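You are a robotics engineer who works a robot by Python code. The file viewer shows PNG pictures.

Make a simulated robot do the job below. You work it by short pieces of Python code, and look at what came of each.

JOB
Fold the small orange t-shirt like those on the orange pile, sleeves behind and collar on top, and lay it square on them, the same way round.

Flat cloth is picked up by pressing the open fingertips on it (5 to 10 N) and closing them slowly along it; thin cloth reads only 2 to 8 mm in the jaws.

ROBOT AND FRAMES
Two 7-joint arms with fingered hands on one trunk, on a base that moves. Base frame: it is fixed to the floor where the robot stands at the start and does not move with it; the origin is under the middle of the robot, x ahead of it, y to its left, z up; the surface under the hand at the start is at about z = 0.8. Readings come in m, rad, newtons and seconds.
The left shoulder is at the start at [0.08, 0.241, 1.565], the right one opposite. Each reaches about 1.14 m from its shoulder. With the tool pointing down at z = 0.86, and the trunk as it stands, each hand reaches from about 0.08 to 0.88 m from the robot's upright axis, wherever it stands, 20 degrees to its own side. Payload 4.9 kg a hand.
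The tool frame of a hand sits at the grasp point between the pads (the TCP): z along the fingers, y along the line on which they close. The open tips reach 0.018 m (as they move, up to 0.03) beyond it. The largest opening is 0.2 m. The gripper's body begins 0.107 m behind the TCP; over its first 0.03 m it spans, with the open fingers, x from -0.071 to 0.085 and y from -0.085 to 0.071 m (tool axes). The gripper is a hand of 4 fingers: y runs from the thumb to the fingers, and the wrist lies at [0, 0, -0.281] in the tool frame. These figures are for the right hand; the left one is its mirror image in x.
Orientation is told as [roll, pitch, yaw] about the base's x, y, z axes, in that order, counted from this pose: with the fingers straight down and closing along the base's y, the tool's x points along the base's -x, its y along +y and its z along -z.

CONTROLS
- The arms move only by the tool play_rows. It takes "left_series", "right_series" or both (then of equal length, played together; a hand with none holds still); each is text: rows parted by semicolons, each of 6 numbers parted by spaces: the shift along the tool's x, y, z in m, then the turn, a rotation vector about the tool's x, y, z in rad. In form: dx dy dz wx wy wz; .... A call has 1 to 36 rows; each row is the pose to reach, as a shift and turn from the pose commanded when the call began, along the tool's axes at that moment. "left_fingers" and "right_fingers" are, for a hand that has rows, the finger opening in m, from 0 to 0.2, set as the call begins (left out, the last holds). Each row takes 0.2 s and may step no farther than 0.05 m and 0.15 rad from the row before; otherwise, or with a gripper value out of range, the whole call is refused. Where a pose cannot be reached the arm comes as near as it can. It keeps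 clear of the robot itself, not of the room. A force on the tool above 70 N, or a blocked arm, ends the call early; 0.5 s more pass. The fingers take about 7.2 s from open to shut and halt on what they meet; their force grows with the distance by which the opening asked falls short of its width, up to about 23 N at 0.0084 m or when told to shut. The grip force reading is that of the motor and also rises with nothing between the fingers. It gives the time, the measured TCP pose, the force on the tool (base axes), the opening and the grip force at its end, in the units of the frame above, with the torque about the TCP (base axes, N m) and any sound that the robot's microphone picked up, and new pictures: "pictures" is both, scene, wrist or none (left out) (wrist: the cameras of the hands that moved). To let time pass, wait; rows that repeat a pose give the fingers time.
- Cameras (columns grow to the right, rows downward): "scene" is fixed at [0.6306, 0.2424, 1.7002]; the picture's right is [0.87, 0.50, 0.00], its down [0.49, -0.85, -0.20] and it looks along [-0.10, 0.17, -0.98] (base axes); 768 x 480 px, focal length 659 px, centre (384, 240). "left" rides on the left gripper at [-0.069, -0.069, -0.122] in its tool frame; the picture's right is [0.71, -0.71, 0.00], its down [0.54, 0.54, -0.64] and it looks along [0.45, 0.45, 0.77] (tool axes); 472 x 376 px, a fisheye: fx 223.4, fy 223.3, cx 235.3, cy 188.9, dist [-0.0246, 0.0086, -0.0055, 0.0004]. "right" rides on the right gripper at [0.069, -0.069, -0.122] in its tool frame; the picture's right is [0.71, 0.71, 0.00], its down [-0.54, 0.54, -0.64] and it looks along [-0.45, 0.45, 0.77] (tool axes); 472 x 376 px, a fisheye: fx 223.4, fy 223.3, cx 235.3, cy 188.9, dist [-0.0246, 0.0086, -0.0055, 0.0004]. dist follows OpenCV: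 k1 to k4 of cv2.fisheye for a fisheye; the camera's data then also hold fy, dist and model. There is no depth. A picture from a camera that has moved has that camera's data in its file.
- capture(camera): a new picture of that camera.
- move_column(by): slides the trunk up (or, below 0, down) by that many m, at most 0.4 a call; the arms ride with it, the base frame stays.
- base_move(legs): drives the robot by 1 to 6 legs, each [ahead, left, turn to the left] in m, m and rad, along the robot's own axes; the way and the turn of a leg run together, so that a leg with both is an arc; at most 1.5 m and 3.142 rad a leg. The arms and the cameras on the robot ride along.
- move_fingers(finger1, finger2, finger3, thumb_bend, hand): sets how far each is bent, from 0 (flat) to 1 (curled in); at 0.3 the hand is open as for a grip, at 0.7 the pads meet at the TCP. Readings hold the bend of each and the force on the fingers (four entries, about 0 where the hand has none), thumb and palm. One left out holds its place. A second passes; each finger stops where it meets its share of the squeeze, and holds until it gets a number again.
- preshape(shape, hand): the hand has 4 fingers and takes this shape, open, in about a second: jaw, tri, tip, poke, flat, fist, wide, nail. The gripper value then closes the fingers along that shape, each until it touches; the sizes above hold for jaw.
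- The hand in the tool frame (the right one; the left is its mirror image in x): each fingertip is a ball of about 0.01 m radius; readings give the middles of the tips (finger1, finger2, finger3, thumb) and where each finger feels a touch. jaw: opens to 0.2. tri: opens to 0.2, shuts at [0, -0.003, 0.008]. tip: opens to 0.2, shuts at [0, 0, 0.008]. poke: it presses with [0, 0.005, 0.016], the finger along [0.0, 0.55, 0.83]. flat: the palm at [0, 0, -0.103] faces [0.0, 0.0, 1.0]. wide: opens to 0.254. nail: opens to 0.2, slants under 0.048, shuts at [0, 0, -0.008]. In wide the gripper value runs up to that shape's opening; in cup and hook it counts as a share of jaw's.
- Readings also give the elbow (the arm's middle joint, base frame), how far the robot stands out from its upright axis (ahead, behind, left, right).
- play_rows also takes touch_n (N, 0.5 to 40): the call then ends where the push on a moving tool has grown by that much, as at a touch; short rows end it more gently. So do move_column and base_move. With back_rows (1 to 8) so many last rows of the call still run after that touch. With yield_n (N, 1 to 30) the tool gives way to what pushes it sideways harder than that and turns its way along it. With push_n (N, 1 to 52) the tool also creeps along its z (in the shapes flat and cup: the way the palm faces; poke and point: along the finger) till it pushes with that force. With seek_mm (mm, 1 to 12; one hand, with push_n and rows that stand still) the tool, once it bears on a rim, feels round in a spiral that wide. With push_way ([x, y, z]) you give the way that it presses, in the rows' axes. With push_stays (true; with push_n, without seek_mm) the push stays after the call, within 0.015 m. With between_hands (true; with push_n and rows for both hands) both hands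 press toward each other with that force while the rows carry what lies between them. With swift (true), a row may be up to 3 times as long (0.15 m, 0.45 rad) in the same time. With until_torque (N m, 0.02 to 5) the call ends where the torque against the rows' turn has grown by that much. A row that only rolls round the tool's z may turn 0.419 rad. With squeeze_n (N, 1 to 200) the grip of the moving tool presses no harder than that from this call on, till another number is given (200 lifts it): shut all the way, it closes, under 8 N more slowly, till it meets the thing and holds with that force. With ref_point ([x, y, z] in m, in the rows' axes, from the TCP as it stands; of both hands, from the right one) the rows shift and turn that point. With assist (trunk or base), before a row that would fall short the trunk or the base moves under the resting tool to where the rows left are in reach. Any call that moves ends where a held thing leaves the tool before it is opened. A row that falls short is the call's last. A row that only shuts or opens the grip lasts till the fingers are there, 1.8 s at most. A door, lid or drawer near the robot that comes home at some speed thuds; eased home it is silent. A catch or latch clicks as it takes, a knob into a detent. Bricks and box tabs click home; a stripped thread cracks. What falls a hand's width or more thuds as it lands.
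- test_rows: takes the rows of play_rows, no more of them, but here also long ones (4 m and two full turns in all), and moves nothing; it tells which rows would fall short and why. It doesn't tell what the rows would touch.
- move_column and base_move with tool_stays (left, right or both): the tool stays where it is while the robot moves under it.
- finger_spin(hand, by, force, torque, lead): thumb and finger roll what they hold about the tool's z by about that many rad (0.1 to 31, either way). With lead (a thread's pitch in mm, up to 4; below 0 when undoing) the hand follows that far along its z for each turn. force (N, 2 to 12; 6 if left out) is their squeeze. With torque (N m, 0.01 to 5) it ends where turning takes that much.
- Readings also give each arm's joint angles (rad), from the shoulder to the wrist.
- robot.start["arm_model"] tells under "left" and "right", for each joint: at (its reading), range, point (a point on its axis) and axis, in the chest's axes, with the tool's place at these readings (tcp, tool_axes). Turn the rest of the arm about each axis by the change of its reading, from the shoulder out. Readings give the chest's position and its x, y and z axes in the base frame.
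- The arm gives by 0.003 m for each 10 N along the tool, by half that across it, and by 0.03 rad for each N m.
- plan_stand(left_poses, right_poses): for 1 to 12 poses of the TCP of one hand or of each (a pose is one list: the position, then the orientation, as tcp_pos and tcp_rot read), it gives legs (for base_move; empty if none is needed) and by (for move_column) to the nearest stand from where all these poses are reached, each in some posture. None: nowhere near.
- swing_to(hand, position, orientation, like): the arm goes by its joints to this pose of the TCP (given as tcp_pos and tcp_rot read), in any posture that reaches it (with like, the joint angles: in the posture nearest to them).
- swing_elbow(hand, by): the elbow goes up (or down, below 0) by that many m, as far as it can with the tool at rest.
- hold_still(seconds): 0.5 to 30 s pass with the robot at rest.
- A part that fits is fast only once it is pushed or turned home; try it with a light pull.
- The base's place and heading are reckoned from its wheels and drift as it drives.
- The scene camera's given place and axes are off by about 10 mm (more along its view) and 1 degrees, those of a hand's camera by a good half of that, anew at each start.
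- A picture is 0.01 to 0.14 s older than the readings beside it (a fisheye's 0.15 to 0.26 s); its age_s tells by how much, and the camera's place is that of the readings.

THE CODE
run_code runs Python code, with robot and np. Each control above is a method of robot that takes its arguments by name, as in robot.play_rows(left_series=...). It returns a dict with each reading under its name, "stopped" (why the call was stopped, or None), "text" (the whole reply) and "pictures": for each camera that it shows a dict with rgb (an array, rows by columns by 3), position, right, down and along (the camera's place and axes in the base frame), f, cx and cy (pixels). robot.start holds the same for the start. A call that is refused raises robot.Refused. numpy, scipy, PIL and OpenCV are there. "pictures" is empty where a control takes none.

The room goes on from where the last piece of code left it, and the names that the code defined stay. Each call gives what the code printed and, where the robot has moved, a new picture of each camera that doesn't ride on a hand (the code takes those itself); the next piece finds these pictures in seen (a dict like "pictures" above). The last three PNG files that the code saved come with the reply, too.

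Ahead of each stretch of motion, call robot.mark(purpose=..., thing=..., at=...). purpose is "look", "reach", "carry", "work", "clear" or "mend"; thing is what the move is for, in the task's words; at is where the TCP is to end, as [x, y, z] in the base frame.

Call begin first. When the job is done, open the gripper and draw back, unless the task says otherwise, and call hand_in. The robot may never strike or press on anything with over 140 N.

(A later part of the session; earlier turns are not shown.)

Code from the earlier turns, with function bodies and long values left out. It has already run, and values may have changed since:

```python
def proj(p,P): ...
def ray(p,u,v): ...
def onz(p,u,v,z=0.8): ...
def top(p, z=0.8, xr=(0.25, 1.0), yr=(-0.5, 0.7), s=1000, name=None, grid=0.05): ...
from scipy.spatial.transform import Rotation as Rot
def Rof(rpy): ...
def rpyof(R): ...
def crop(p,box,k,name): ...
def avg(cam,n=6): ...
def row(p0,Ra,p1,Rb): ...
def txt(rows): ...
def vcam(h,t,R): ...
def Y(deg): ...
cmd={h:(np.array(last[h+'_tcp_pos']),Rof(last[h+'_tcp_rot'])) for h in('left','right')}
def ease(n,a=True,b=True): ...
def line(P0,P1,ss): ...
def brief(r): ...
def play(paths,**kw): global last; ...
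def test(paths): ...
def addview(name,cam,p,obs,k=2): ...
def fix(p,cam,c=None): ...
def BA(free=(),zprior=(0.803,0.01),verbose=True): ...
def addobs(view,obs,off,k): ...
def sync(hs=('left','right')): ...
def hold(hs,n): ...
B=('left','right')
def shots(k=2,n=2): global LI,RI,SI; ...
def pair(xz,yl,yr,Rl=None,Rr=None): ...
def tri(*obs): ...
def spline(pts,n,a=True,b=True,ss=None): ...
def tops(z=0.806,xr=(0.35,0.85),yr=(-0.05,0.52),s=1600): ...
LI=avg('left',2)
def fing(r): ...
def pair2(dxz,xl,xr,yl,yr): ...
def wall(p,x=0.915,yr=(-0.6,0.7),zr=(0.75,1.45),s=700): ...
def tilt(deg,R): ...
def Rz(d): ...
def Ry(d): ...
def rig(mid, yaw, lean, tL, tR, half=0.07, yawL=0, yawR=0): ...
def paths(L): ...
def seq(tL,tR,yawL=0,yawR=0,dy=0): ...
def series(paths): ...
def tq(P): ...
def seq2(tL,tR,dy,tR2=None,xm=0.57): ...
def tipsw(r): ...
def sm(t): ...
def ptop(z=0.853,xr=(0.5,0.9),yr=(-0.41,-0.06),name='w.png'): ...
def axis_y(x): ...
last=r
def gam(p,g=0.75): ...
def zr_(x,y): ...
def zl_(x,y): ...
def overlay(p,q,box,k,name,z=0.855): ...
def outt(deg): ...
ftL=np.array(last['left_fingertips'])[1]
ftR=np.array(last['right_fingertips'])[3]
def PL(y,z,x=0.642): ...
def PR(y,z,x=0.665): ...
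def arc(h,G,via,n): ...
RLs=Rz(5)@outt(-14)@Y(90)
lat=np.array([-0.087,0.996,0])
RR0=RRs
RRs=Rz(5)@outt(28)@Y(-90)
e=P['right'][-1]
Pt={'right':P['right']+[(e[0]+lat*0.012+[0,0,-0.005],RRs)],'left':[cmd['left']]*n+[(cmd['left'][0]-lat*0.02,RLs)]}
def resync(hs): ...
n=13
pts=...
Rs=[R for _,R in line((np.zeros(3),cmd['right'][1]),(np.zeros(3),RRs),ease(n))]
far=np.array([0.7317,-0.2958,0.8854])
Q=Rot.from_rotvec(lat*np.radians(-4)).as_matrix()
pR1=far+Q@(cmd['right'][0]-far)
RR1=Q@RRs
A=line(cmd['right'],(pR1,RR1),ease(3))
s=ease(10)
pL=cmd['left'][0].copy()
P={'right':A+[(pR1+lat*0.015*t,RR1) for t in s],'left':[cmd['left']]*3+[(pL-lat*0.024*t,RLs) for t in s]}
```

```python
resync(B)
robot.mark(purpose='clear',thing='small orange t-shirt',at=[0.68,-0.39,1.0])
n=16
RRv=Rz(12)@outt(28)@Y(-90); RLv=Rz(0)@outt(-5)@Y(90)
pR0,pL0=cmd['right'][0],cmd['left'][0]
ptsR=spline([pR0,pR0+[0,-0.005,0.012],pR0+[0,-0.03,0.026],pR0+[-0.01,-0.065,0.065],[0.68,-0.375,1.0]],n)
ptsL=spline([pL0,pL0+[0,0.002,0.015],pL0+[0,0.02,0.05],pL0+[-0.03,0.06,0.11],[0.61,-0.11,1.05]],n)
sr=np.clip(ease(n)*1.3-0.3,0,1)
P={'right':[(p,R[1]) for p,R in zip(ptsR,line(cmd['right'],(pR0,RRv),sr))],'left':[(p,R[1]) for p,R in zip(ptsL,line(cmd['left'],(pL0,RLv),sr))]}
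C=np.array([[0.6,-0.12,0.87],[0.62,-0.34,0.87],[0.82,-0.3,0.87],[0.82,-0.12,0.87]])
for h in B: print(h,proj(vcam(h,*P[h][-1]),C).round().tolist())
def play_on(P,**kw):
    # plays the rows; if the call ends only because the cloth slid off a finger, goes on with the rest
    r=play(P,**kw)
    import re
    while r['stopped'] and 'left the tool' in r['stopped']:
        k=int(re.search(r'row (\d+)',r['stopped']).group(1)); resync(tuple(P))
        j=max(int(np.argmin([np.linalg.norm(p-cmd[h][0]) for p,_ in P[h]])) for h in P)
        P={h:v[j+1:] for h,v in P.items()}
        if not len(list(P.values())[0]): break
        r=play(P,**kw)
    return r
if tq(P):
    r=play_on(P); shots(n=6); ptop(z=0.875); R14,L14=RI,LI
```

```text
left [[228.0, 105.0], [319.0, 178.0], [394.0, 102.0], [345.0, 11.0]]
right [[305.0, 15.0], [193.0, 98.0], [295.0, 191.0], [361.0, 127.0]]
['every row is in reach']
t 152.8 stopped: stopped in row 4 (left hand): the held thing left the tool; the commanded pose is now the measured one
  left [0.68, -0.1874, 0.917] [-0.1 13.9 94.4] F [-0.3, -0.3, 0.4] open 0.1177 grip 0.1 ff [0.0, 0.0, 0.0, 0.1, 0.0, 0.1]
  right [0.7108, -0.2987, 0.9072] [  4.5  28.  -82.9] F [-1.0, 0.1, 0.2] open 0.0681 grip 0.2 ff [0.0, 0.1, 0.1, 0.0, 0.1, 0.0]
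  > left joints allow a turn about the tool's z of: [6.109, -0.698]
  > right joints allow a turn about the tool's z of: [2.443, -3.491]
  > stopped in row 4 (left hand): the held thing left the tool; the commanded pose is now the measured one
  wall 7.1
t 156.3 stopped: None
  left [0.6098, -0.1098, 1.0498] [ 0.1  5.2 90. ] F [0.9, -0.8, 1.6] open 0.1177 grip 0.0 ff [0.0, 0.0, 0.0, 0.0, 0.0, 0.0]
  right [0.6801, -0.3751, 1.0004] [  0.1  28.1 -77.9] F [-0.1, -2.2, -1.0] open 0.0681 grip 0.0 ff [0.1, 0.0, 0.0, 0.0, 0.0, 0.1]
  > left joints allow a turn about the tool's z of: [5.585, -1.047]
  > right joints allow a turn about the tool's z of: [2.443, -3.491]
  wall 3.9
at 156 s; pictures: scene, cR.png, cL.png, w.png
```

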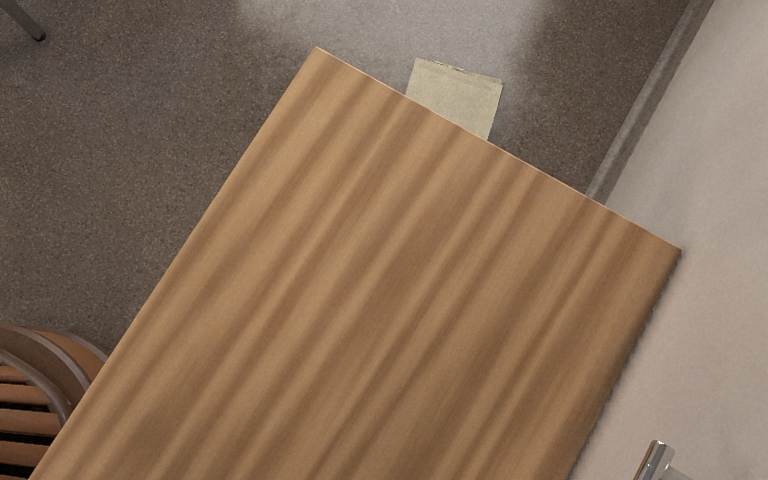

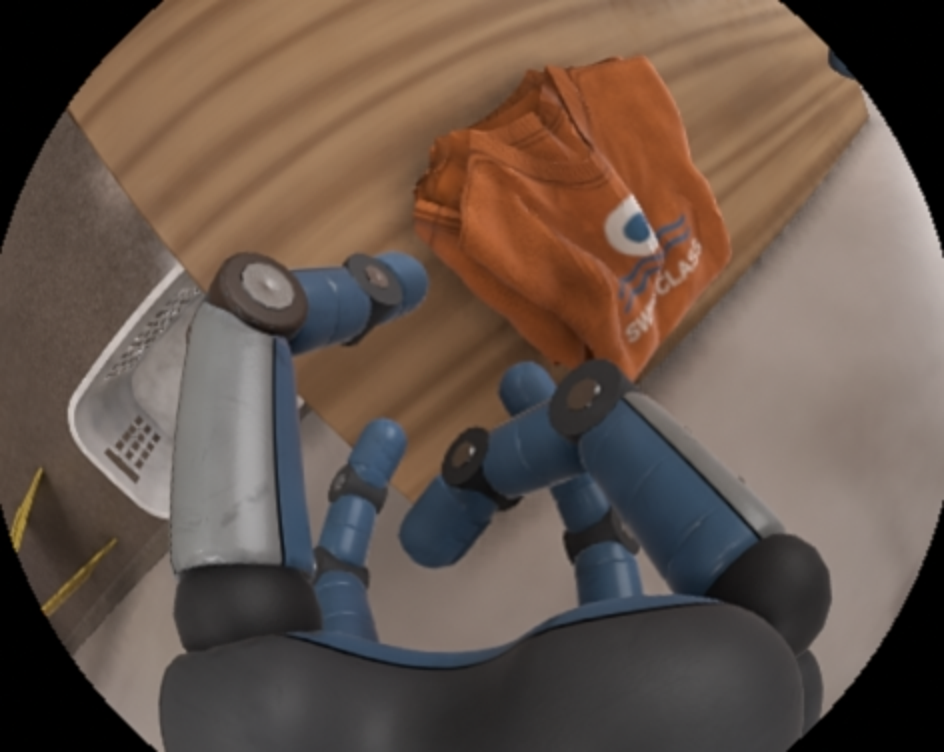

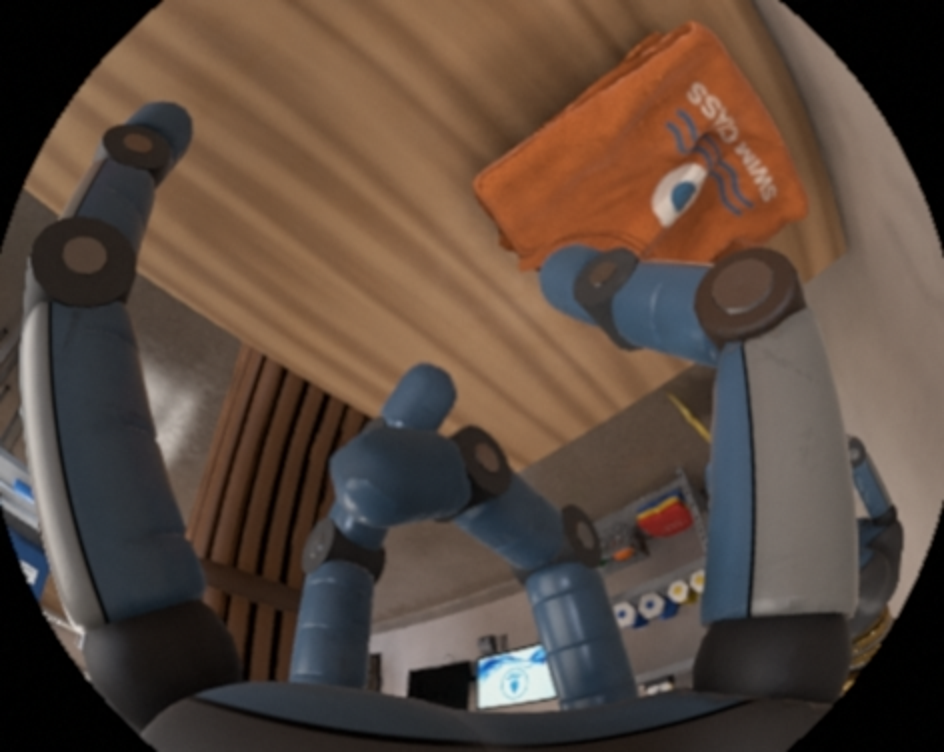

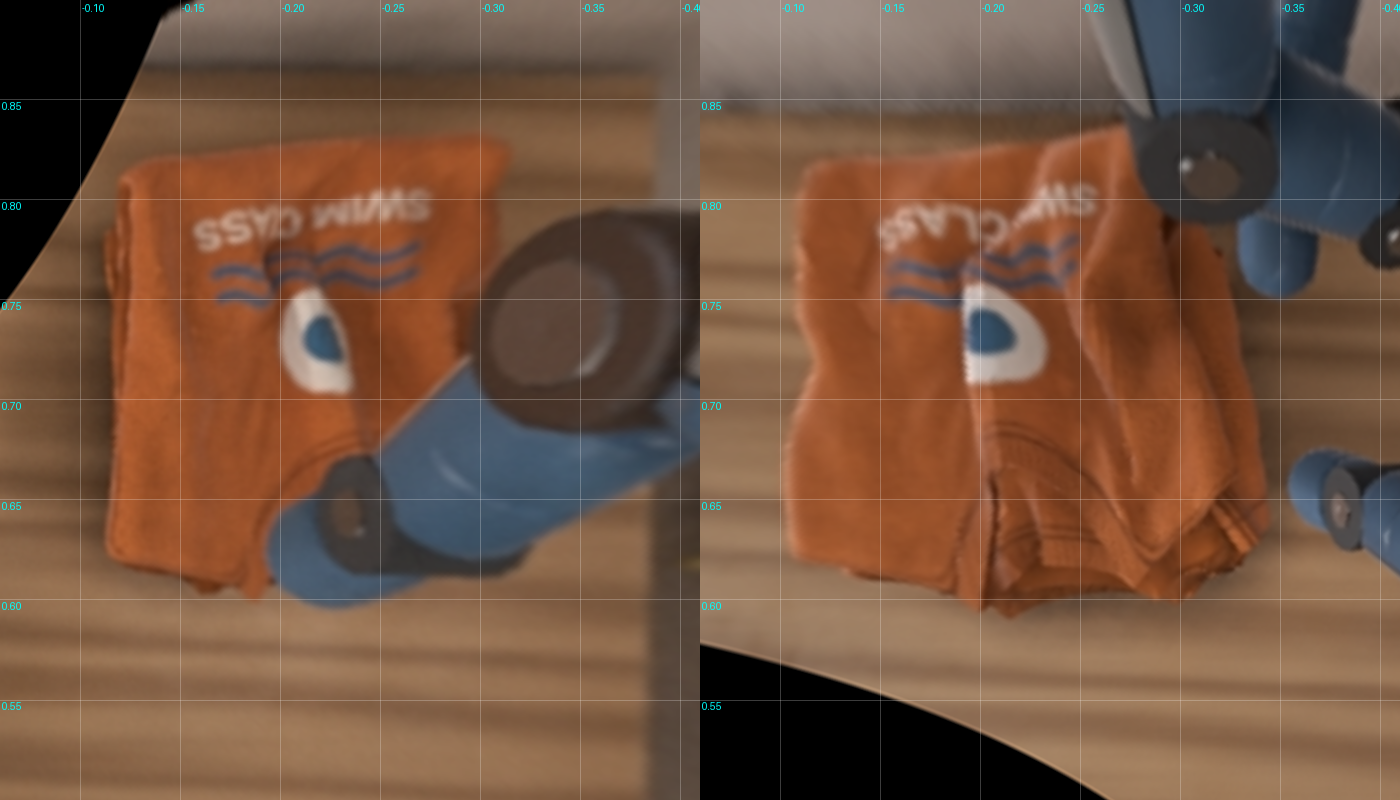

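```python
shots(n=12); R14,L14=RI,LI
qR=fix(RI,'right'); qL=fix(LI,'left')
overlay(RI,qR,(195,20,375,200),6,'cR.png',z=0.857); overlay(LI,qL,(225,0,415,150),6,'cL.png',z=0.857)
print('logo',tri((qL,682/2,196/2),(qR,638/2,227/2)))
print('shL',tri((qL,474/2,185/2),(qR,645/2,57/2)))
print('farL',tri((qL,695/2,22/2),(qR,731/2,250/2)))
for z in (0.845,0.86,0.875): print(z,'hemR',onz(qR,415/2,222/2,z).round(3),'shR',onz(qR,462/2,243/2,z).round(3))
```

```text
logo (array([ 0.7264, -0.2132,  0.8897]), [0.0, 0.0])
shL (array([ 0.623 , -0.1148,  0.8824]), [0.0003, 0.0003])
farL (array([ 0.8083, -0.12  ,  0.883 ]), [0.0007, 0.0007])
0.845 hemR [ 0.637 -0.336  0.845] shR [ 0.669 -0.318  0.845]
0.86 hemR [ 0.636 -0.338  0.86 ] shR [ 0.666 -0.322  0.86 ]
0.875 hemR [ 0.634 -0.341  0.875] shR [ 0.663 -0.325  0.875]
at 156 s; pictures: cR.png, cL.png
```

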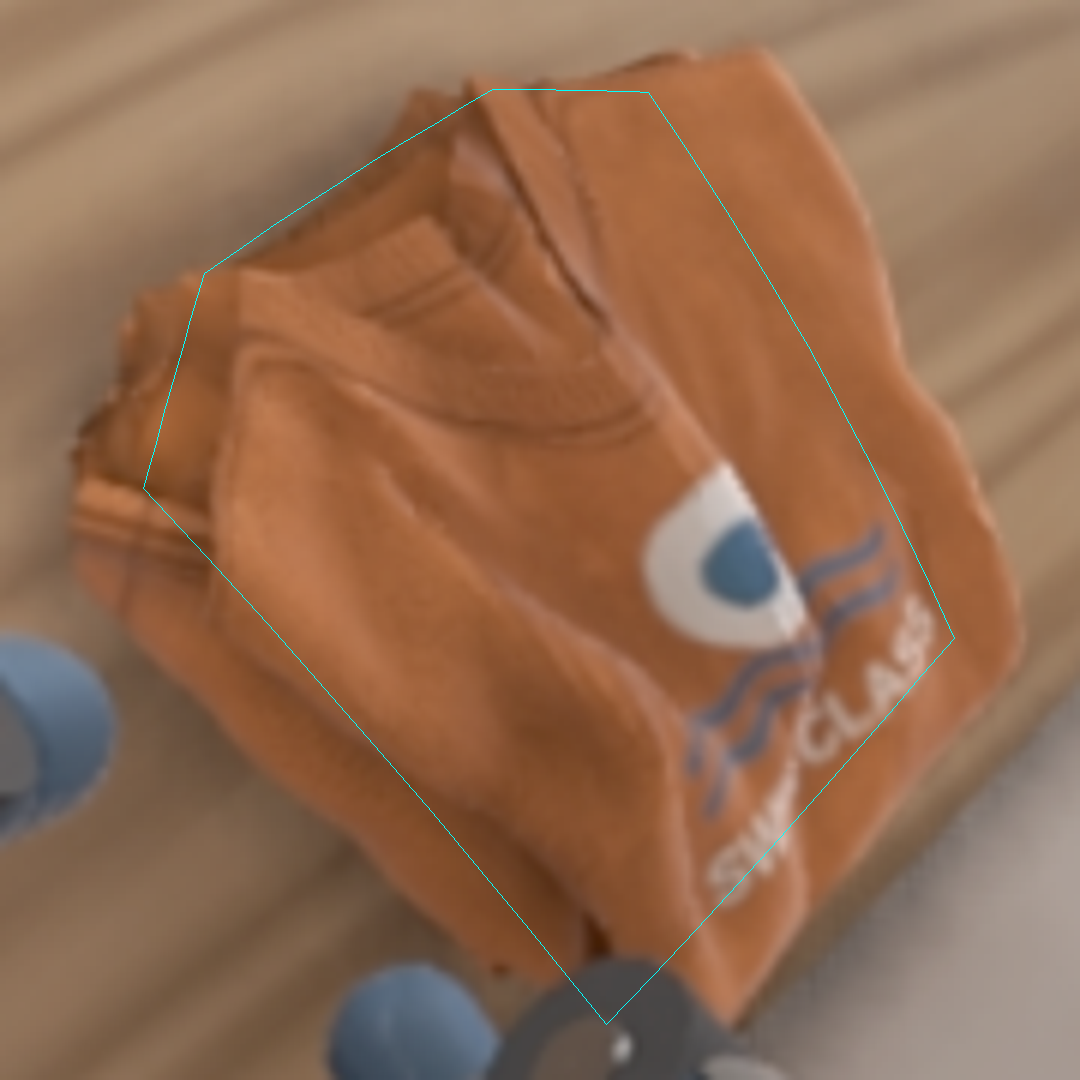

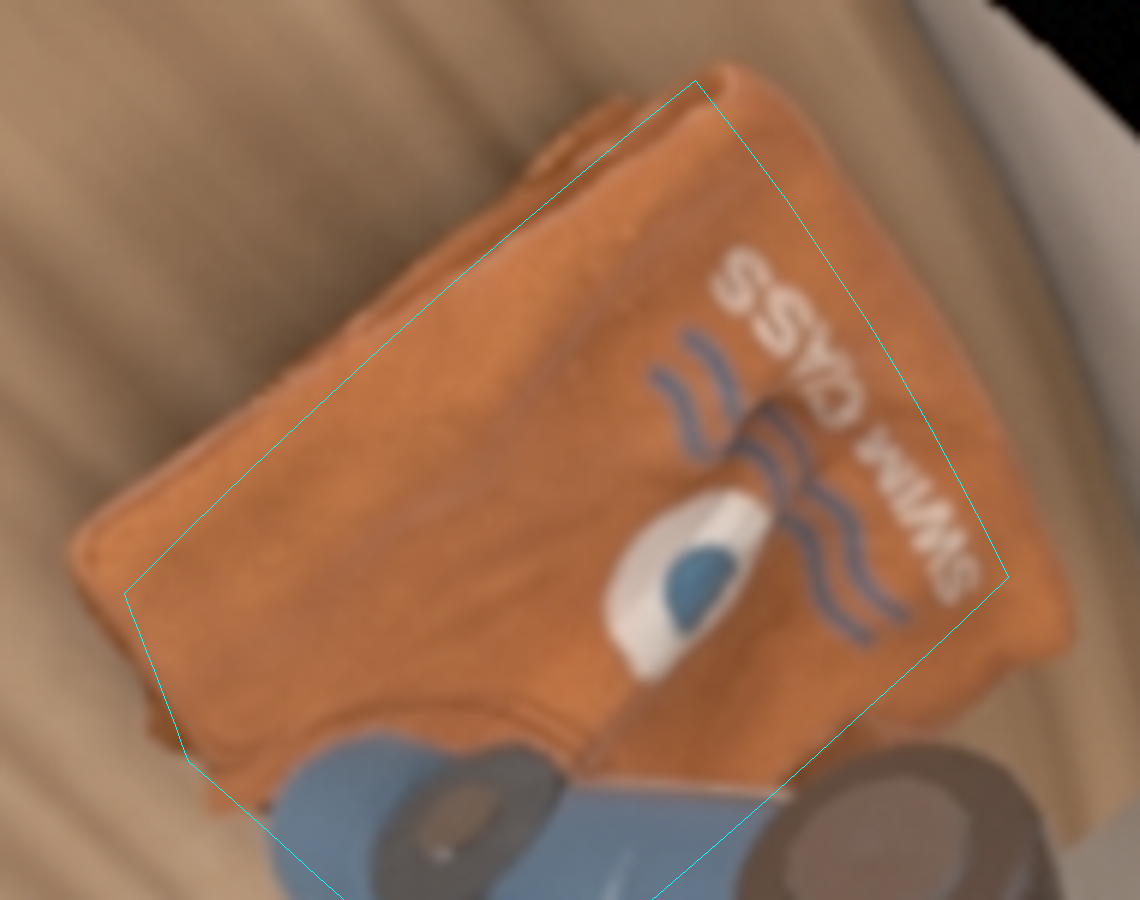

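```python
resync(B)
RLs=Rz(4)@outt(-16)@Y(90); RRs=Rot.from_rotvec(lat*np.radians(-2)).as_matrix()@Rz(6)@outt(16)@Y(-90)
n=14
gL=np.array([0.645,-0.147,0.889])-RLs@ftL; gR=np.array([0.660,-0.306,0.889])-RRs@ftR
P={'left':arc('left',(gL,RLs),gL+[-0.008,0.004,0.055],n),'right':arc('right',(gR,RRs),gR+[-0.003,-0.010,0.05],n)}
Pt={'left':P['left']+[(gL-lat*0.018+[0,0,-0.008],RLs)],'right':P['right']+[(gR+lat*0.02+[0,0,-0.008],RRs)]}
print(RLs.T@[0,0,-1],RRs.T@[0,0,-1])
if tq(Pt):
    robot.mark(purpose='work',thing='small orange t-shirt',at=gR.round(3).tolist())
    r=play(P); tipsw(r)
    way=(RLs.T@np.array([0,0,-1.])).round(3).tolist()
    if r['stopped'] is None:
        r=play(hold(B,9),push_n=8,push_way=way); sync(); tipsw(r)
    shots(n=3)
```

```text
[-2.75637356e-01  6.12037878e-17  9.61261696e-01] [-0.27487952 -0.03488686  0.96084554]
['every row is in reach']
t 160.1 stopped: None
  left [0.6647, -0.1422, 0.8962] [-0.1 15.6 93.8] F [0.4, -0.7, 2.0] open 0.1177 grip 0.1 ff [0.0, 0.0, 0.0, 0.1, 0.0, 0.0]
  right [0.7045, -0.3043, 0.8974] [  2.   16.  -83.3] F [0.3, -1.8, 0.2] open 0.0681 grip 0.0 ff [0.0, 0.1, 0.0, 0.0, 0.0, 0.0]
  > left joints allow a turn about the tool's z of: [5.934, -0.873]
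  > right joints allow a turn about the tool's z of: [2.269, -3.665]
  wall 14.1
left [[0.657, -0.0224, 0.8623], [0.6447, -0.1454, 0.8885], [0.6624, -0.1019, 0.9439], [0.7089, -0.1414, 0.8884]]
right [[0.707, -0.3449, 0.9453], [0.7237, -0.2992, 0.8902], [0.712, -0.3637, 0.8715], [0.6599, -0.3067, 0.8884]]
t 162.4 stopped: None
  left [0.6642, -0.142, 0.8893] [-0.3 15.5 93.8] F [1.4, -2.0, 5.5] open 0.1173 grip 0.0 ff [0.0, 0.1, 0.0, 0.0, 0.1, 0.0]
  right [0.7044, -0.3046, 0.8878] [  1.8  16.1 -83.5] F [1.6, -0.5, 8.0] open 0.0677 grip 0.0 ff [0.0, 0.0, 0.0, 0.1, 0.0, 0.0]
  > left joints allow a turn about the tool's z of: [5.934, -0.873]
  > right joints allow a turn about the tool's z of: [2.269, -3.665]
  wall 24.6
left [[0.6565, -0.0222, 0.8555], [0.6459, -0.1454, 0.8825], [0.6617, -0.1017, 0.937], [0.7084, -0.1411, 0.8816]]
right [[0.7071, -0.3453, 0.9356], [0.7236, -0.2996, 0.8809], [0.7117, -0.364, 0.8618], [0.6608, -0.3067, 0.8789]]
at 163 s; pictures: scene, cR.png, cL.png
```

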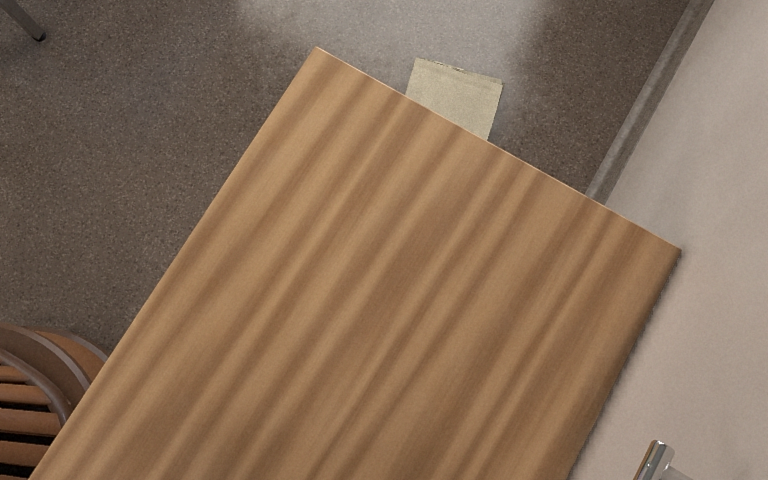

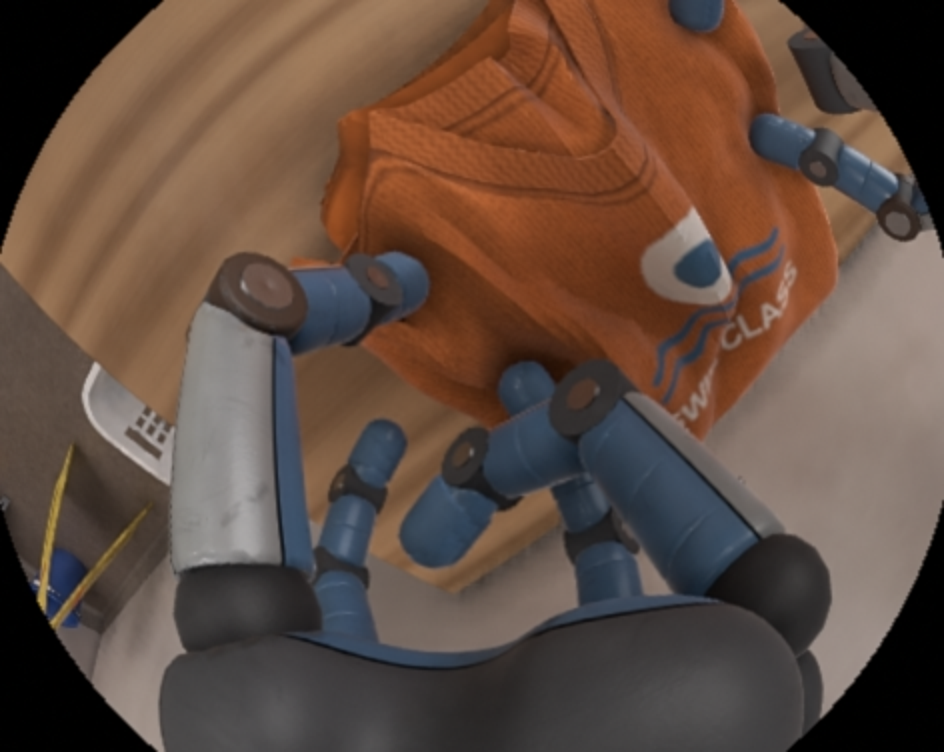

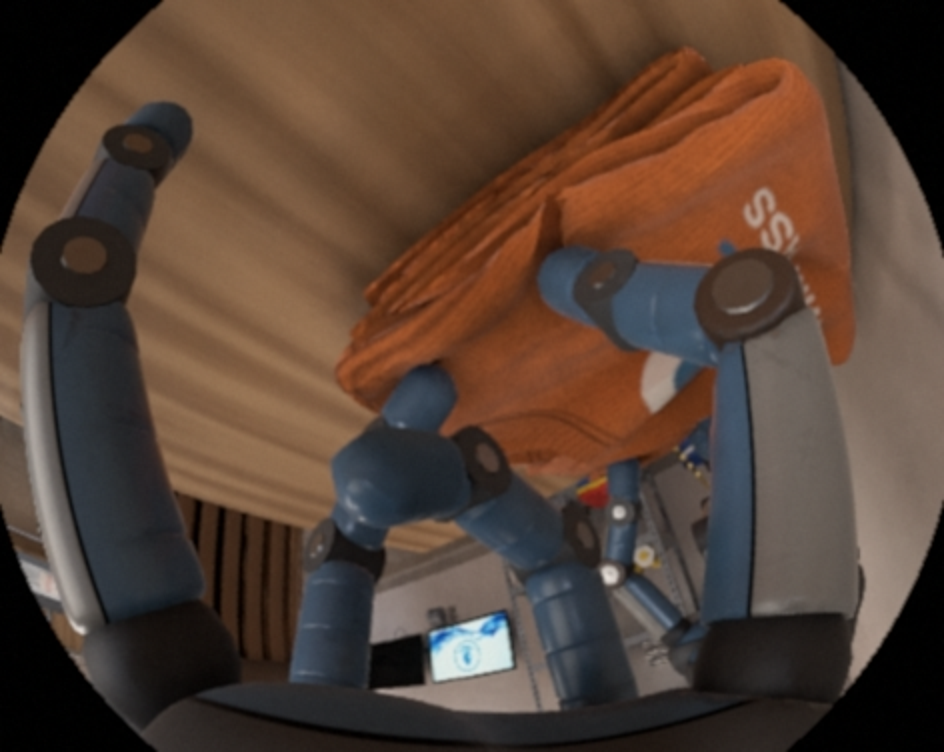

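```python
print(cmd)
print(way, lat)
shots()
```

```text
{'left': (array([ 0.6642, -0.142 ,  0.8893]), array([[ 6.70542263e-02, -9.97564050e-01,  1.92274900e-02],
       [-9.58920111e-01, -6.97564737e-02, -2.74965917e-01],
       [ 2.75637356e-01, -5.55111512e-17, -9.61261696e-01]])), 'right': (array([ 0.7044, -0.3046,  0.8878]), array([[-0.11005008,  0.99391538,  0.00460435],
       [ 0.95515979,  0.10447548,  0.27704628],
       [ 0.27487952,  0.03488686, -0.96084554]]))}
[-0.276, 0.0, 0.961] [-0.087  0.996  0.   ]
at 163 s; pictures: cR.png, cL.png
```

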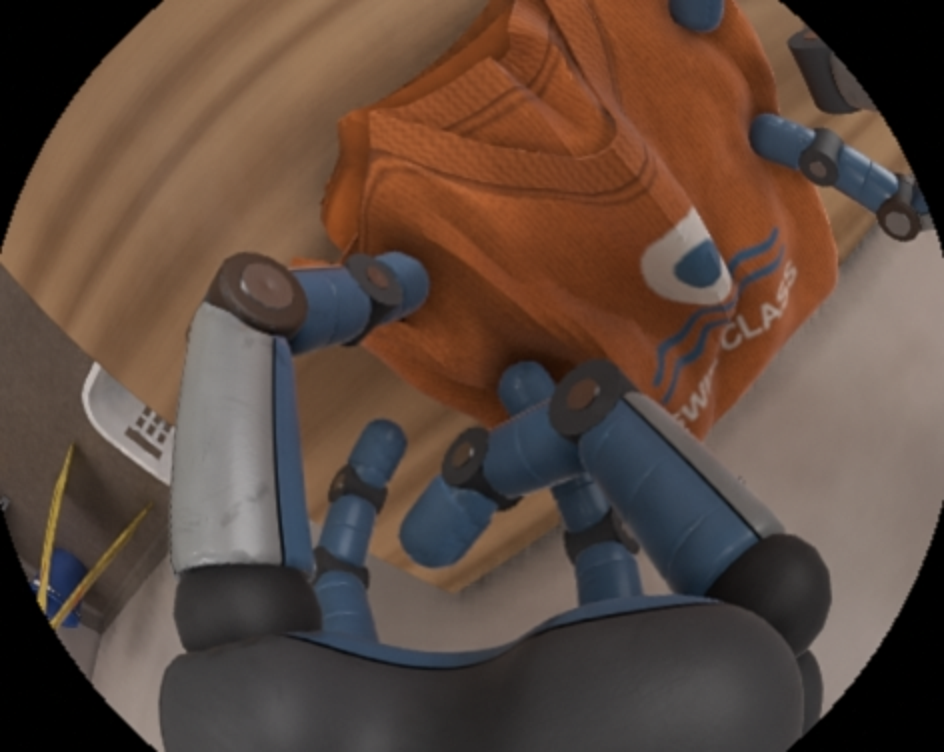

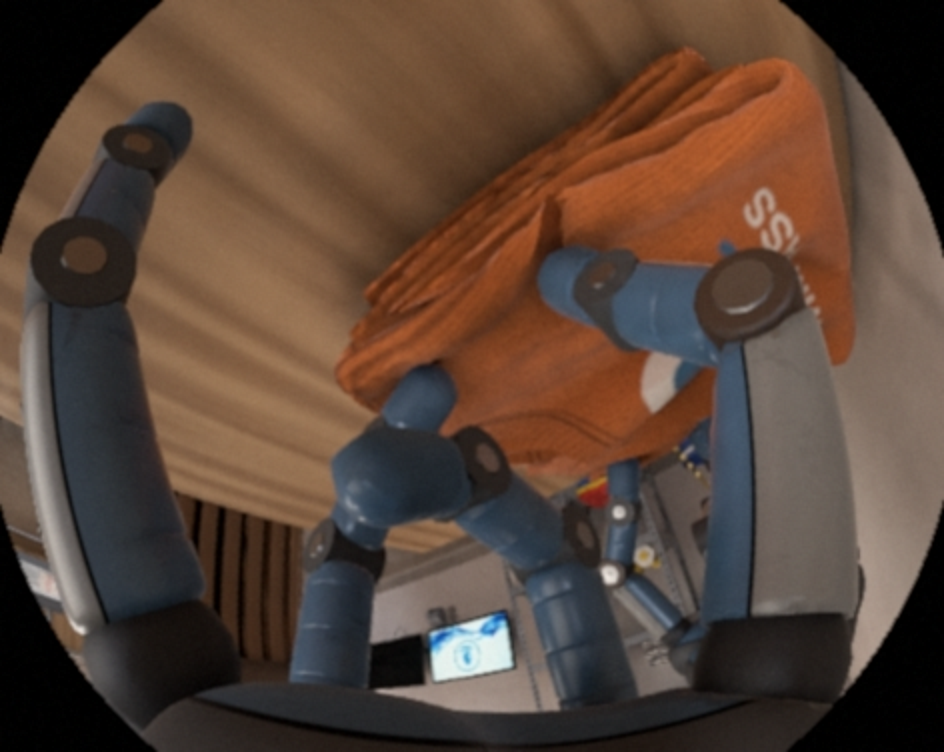

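```python
latv=np.array(lat)
GL=(cmd['left'][0]-latv*0.013,cmd['left'][1]); GR=(cmd['right'][0]+latv*0.017,cmd['right'][1])
robot.mark(purpose='work',thing='small orange t-shirt',at=GR[0].tolist())
P={'left':line(cmd['left'],GL,ease(9)),'right':line(cmd['right'],GR,ease(9))}
r=play(P,push_n=8,push_way=way)
sync(); tipsw(r); shots()
```

```text
t 164.7 stopped: None
  left [0.6655, -0.1536, 0.8885] [-0.3 15.4 93.9] F [0.7, 2.3, 7.2] open 0.1173 grip 0.2 ff [0.0, 0.0, 0.0, 0.0, 0.1, 0.0]
  right [0.704, -0.2899, 0.8868] [  1.9  15.9 -83.4] F [2.2, -7.7, 7.0] open 0.0677 grip 0.2 ff [0.0, 0.0, 0.1, 0.1, 0.0, 0.0]
  > left joints allow a turn about the tool's z of: [6.109, -0.873]
  > right joints allow a turn about the tool's z of: [2.269, -3.665]
  wall 36.3
left [[0.6575, -0.0338, 0.855], [0.6462, -0.156, 0.8819], [0.663, -0.1134, 0.9363], [0.7097, -0.1527, 0.8816]]
right [[0.7066, -0.3304, 0.9348], [0.7212, -0.2871, 0.8809], [0.7113, -0.3494, 0.861], [0.6604, -0.292, 0.8778]]
at 166 s; pictures: scene, cR.png, cL.png
```

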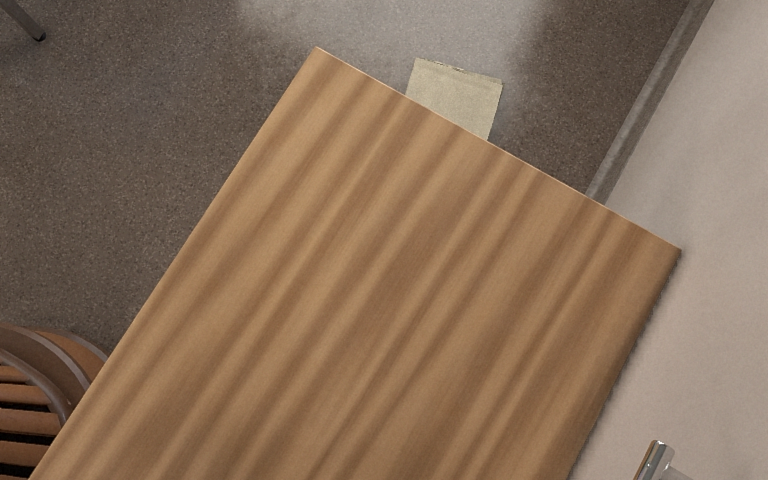

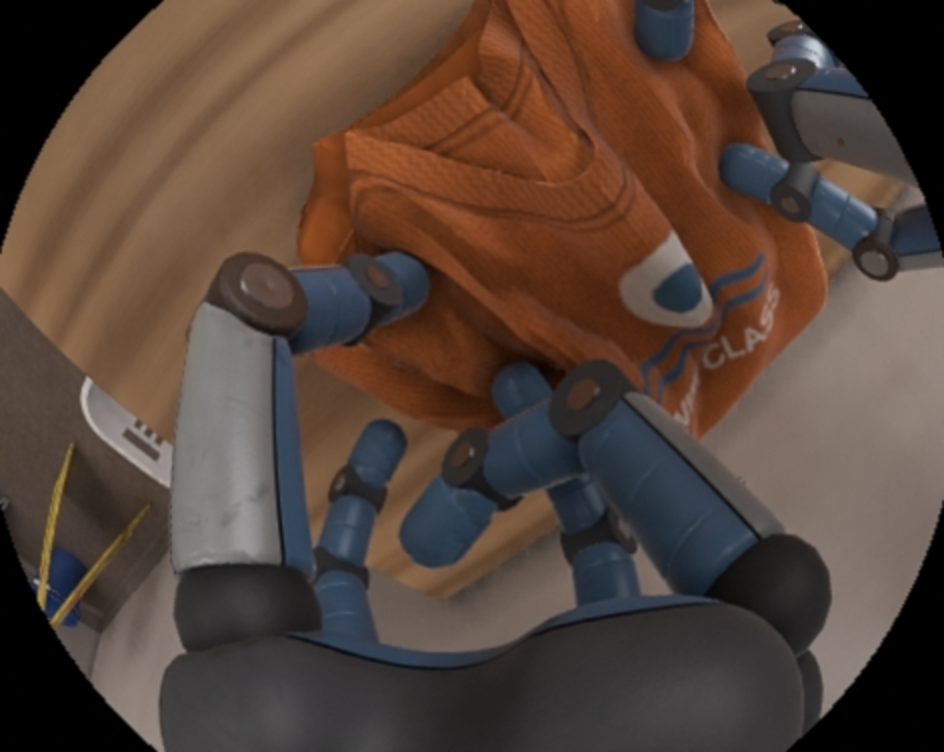

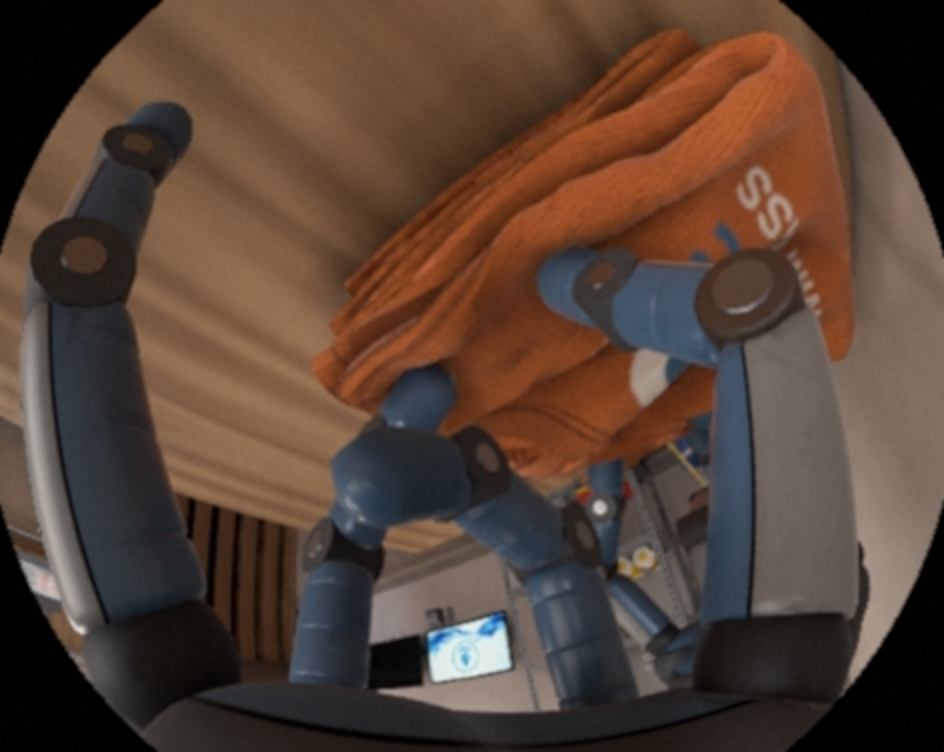

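```python
GL=(np.array([0.61,-0.11,1.05]),outt(-5)@Y(90)); GR=(np.array([0.68,-0.375,1.0]),Rz(12)@outt(28)@Y(-90))
robot.mark(purpose='clear',thing='small orange t-shirt',at=GR[0].tolist())
n=12
def rise(h,G,via):
    pts=spline([cmd[h][0],via,G[0]],n,ss=ease(n)); rs=line(cmd[h],G,np.clip((ease(n)-0.15)/0.85,0,1))
    return [(p,R[1]) for p,R in zip(pts,rs)]
P={'left':rise('left',GL,cmd['left'][0]+[-0.004,0.004,0.05]),'right':rise('right',GR,cmd['right'][0]+[0,-0.010,0.04])}
for h in P: print(np.array([p for p,_ in P[h]]).round(3).tolist())
if tq(P):
    r=play_on(P); shots(n=3); ptop(z=0.875)
```

```text
[[0.665, -0.153, 0.892], [0.665, -0.153, 0.901], [0.664, -0.152, 0.915], [0.662, -0.15, 0.933], [0.658, -0.147, 0.954], [0.651, -0.141, 0.976], [0.642, -0.134, 0.996], [0.632, -0.127, 1.014], [0.623, -0.12, 1.029], [0.616, -0.115, 1.04], [0.612, -0.111, 1.048], [0.61, -0.11, 1.05]]
[[0.704, -0.29, 0.889], [0.704, -0.292, 0.897], [0.704, -0.294, 0.908], [0.704, -0.299, 0.923], [0.703, -0.306, 0.94], [0.699, -0.318, 0.955], [0.695, -0.332, 0.968], [0.69, -0.345, 0.979], [0.686, -0.357, 0.988], [0.683, -0.367, 0.995], [0.681, -0.373, 0.999], [0.68, -0.375, 1.0]]
['every row is in reach']
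t 167.1 stopped: stopped in row 5 (left hand): the held thing left the tool; the commanded pose is now the measured one
  left [0.6603, -0.1504, 0.9421] [-0.1 13.6 93.5] F [0.8, -1.3, 1.5] open 0.1177 grip 0.1 ff [0.0, 0.1, 0.0, 0.1, 0.0, 0.0]
  right [0.7028, -0.3004, 0.9289] [  1.6  18.2 -82.3] F [-0.5, -0.4, 1.0] open 0.0681 grip 0.1 ff [0.0, 0.1, 0.0, 0.0, 0.1, 0.0]
  > left joints allow a turn about the tool's z of: [6.109, -0.873]
  > right joints allow a turn about the tool's z of: [2.269, -3.665]
  > stopped in row 5 (left hand): the held thing left the tool; the commanded pose is now the measured one
  wall 14.5
t 169.0 stopped: None
  left [0.6094, -0.1103, 1.0508] [-0.2  5.1 90.1] F [2.0, -0.9, 1.0] open 0.1177 grip 0.0 ff [0.1, 0.0, 0.0, 0.1, 0.0, 0.1]
  right [0.6792, -0.376, 1.0006] [  0.   27.9 -78. ] F [-0.9, -1.6, 0.4] open 0.0681 grip 0.0 ff [0.0, 0.1, 0.1, 0.0, 0.0, 0.0]
  > left joints allow a turn about the tool's z of: [5.585, -1.047]
  > right joints allow a turn about the tool's z of: [2.443, -3.491]
  wall 5.1
at 169 s; pictures: scene, cR.png, cL.png, w.png
```

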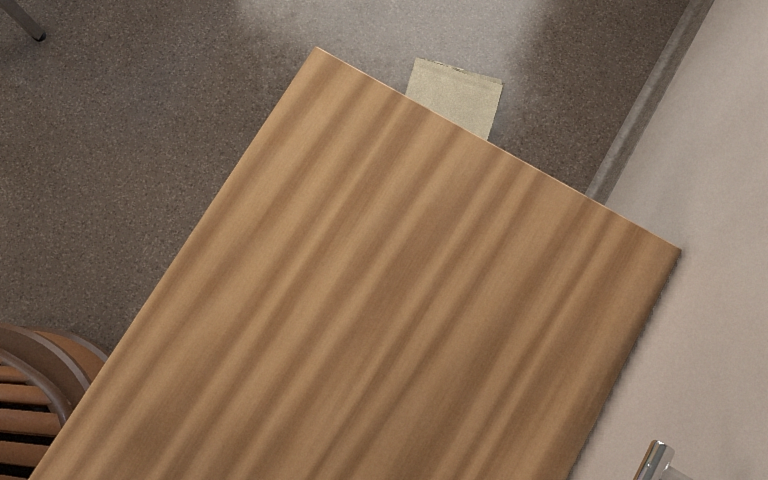

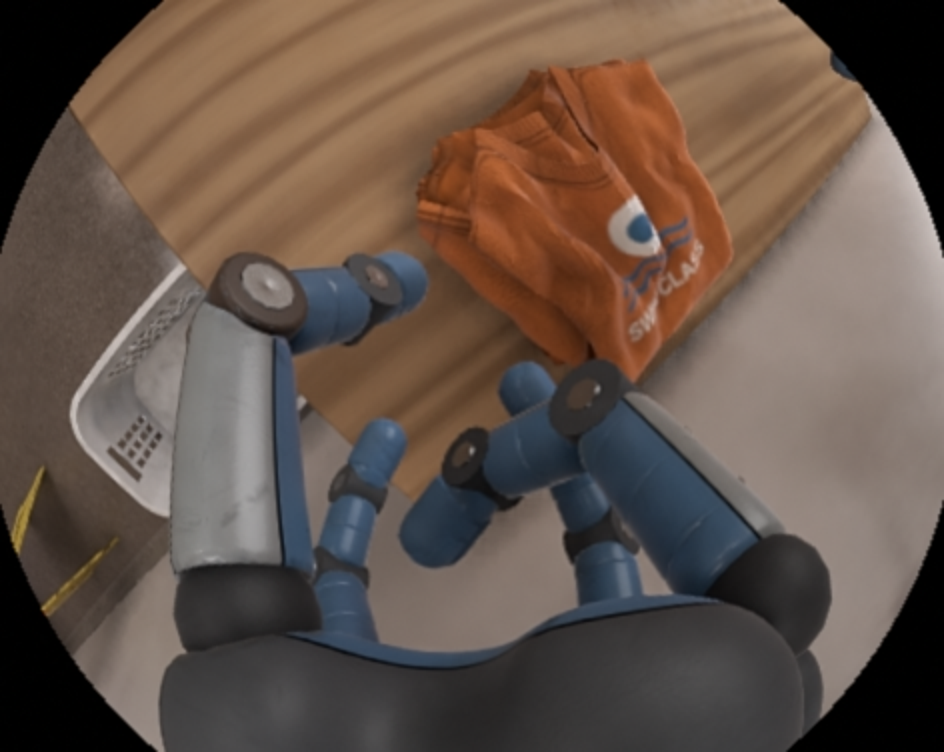

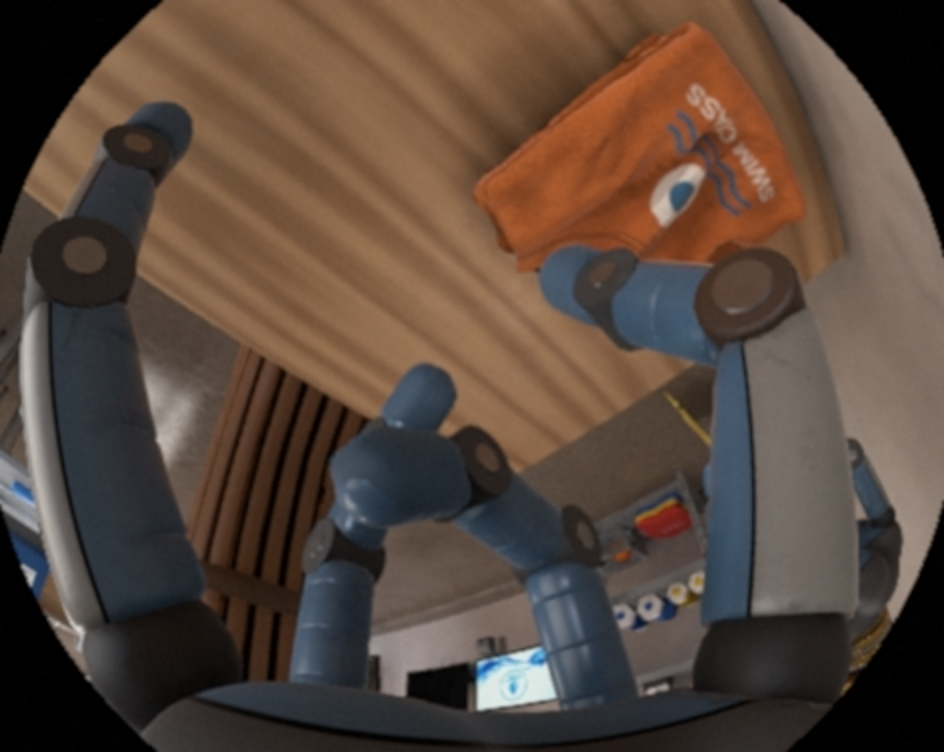

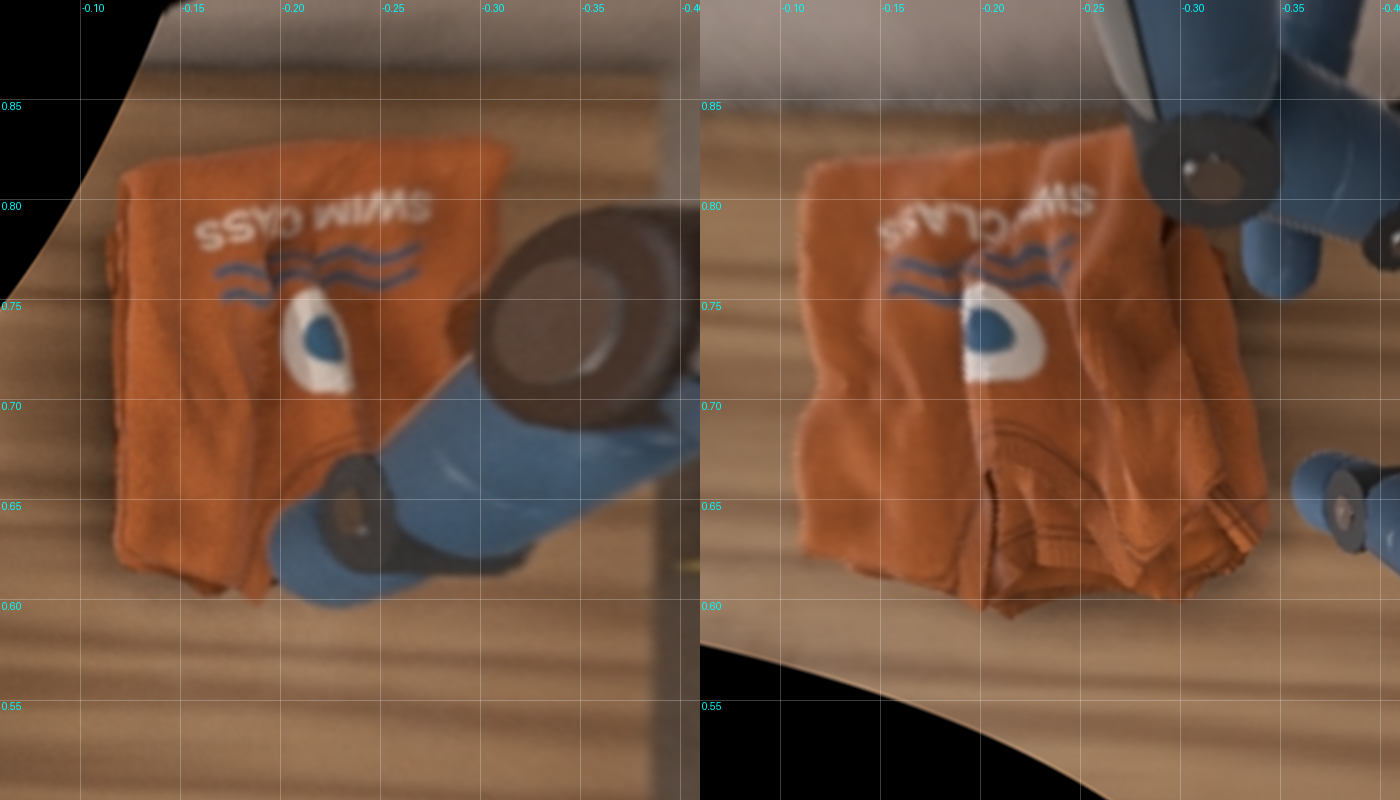

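```python
RI=avg('right',6); LI=avg('left',6)
overlay(RI,fix(RI,'right'),(195,15,385,200),6,'a.png')
overlay(LI,fix(LI,'left'),(225,0,415,150),6,'b.png')
print(RI['position'],LI['position'])
```

```text
[ 0.6106 -0.387   1.1408] [ 0.6785 -0.0304  1.1664]
at 169 s; pictures: a.png, b.png
```

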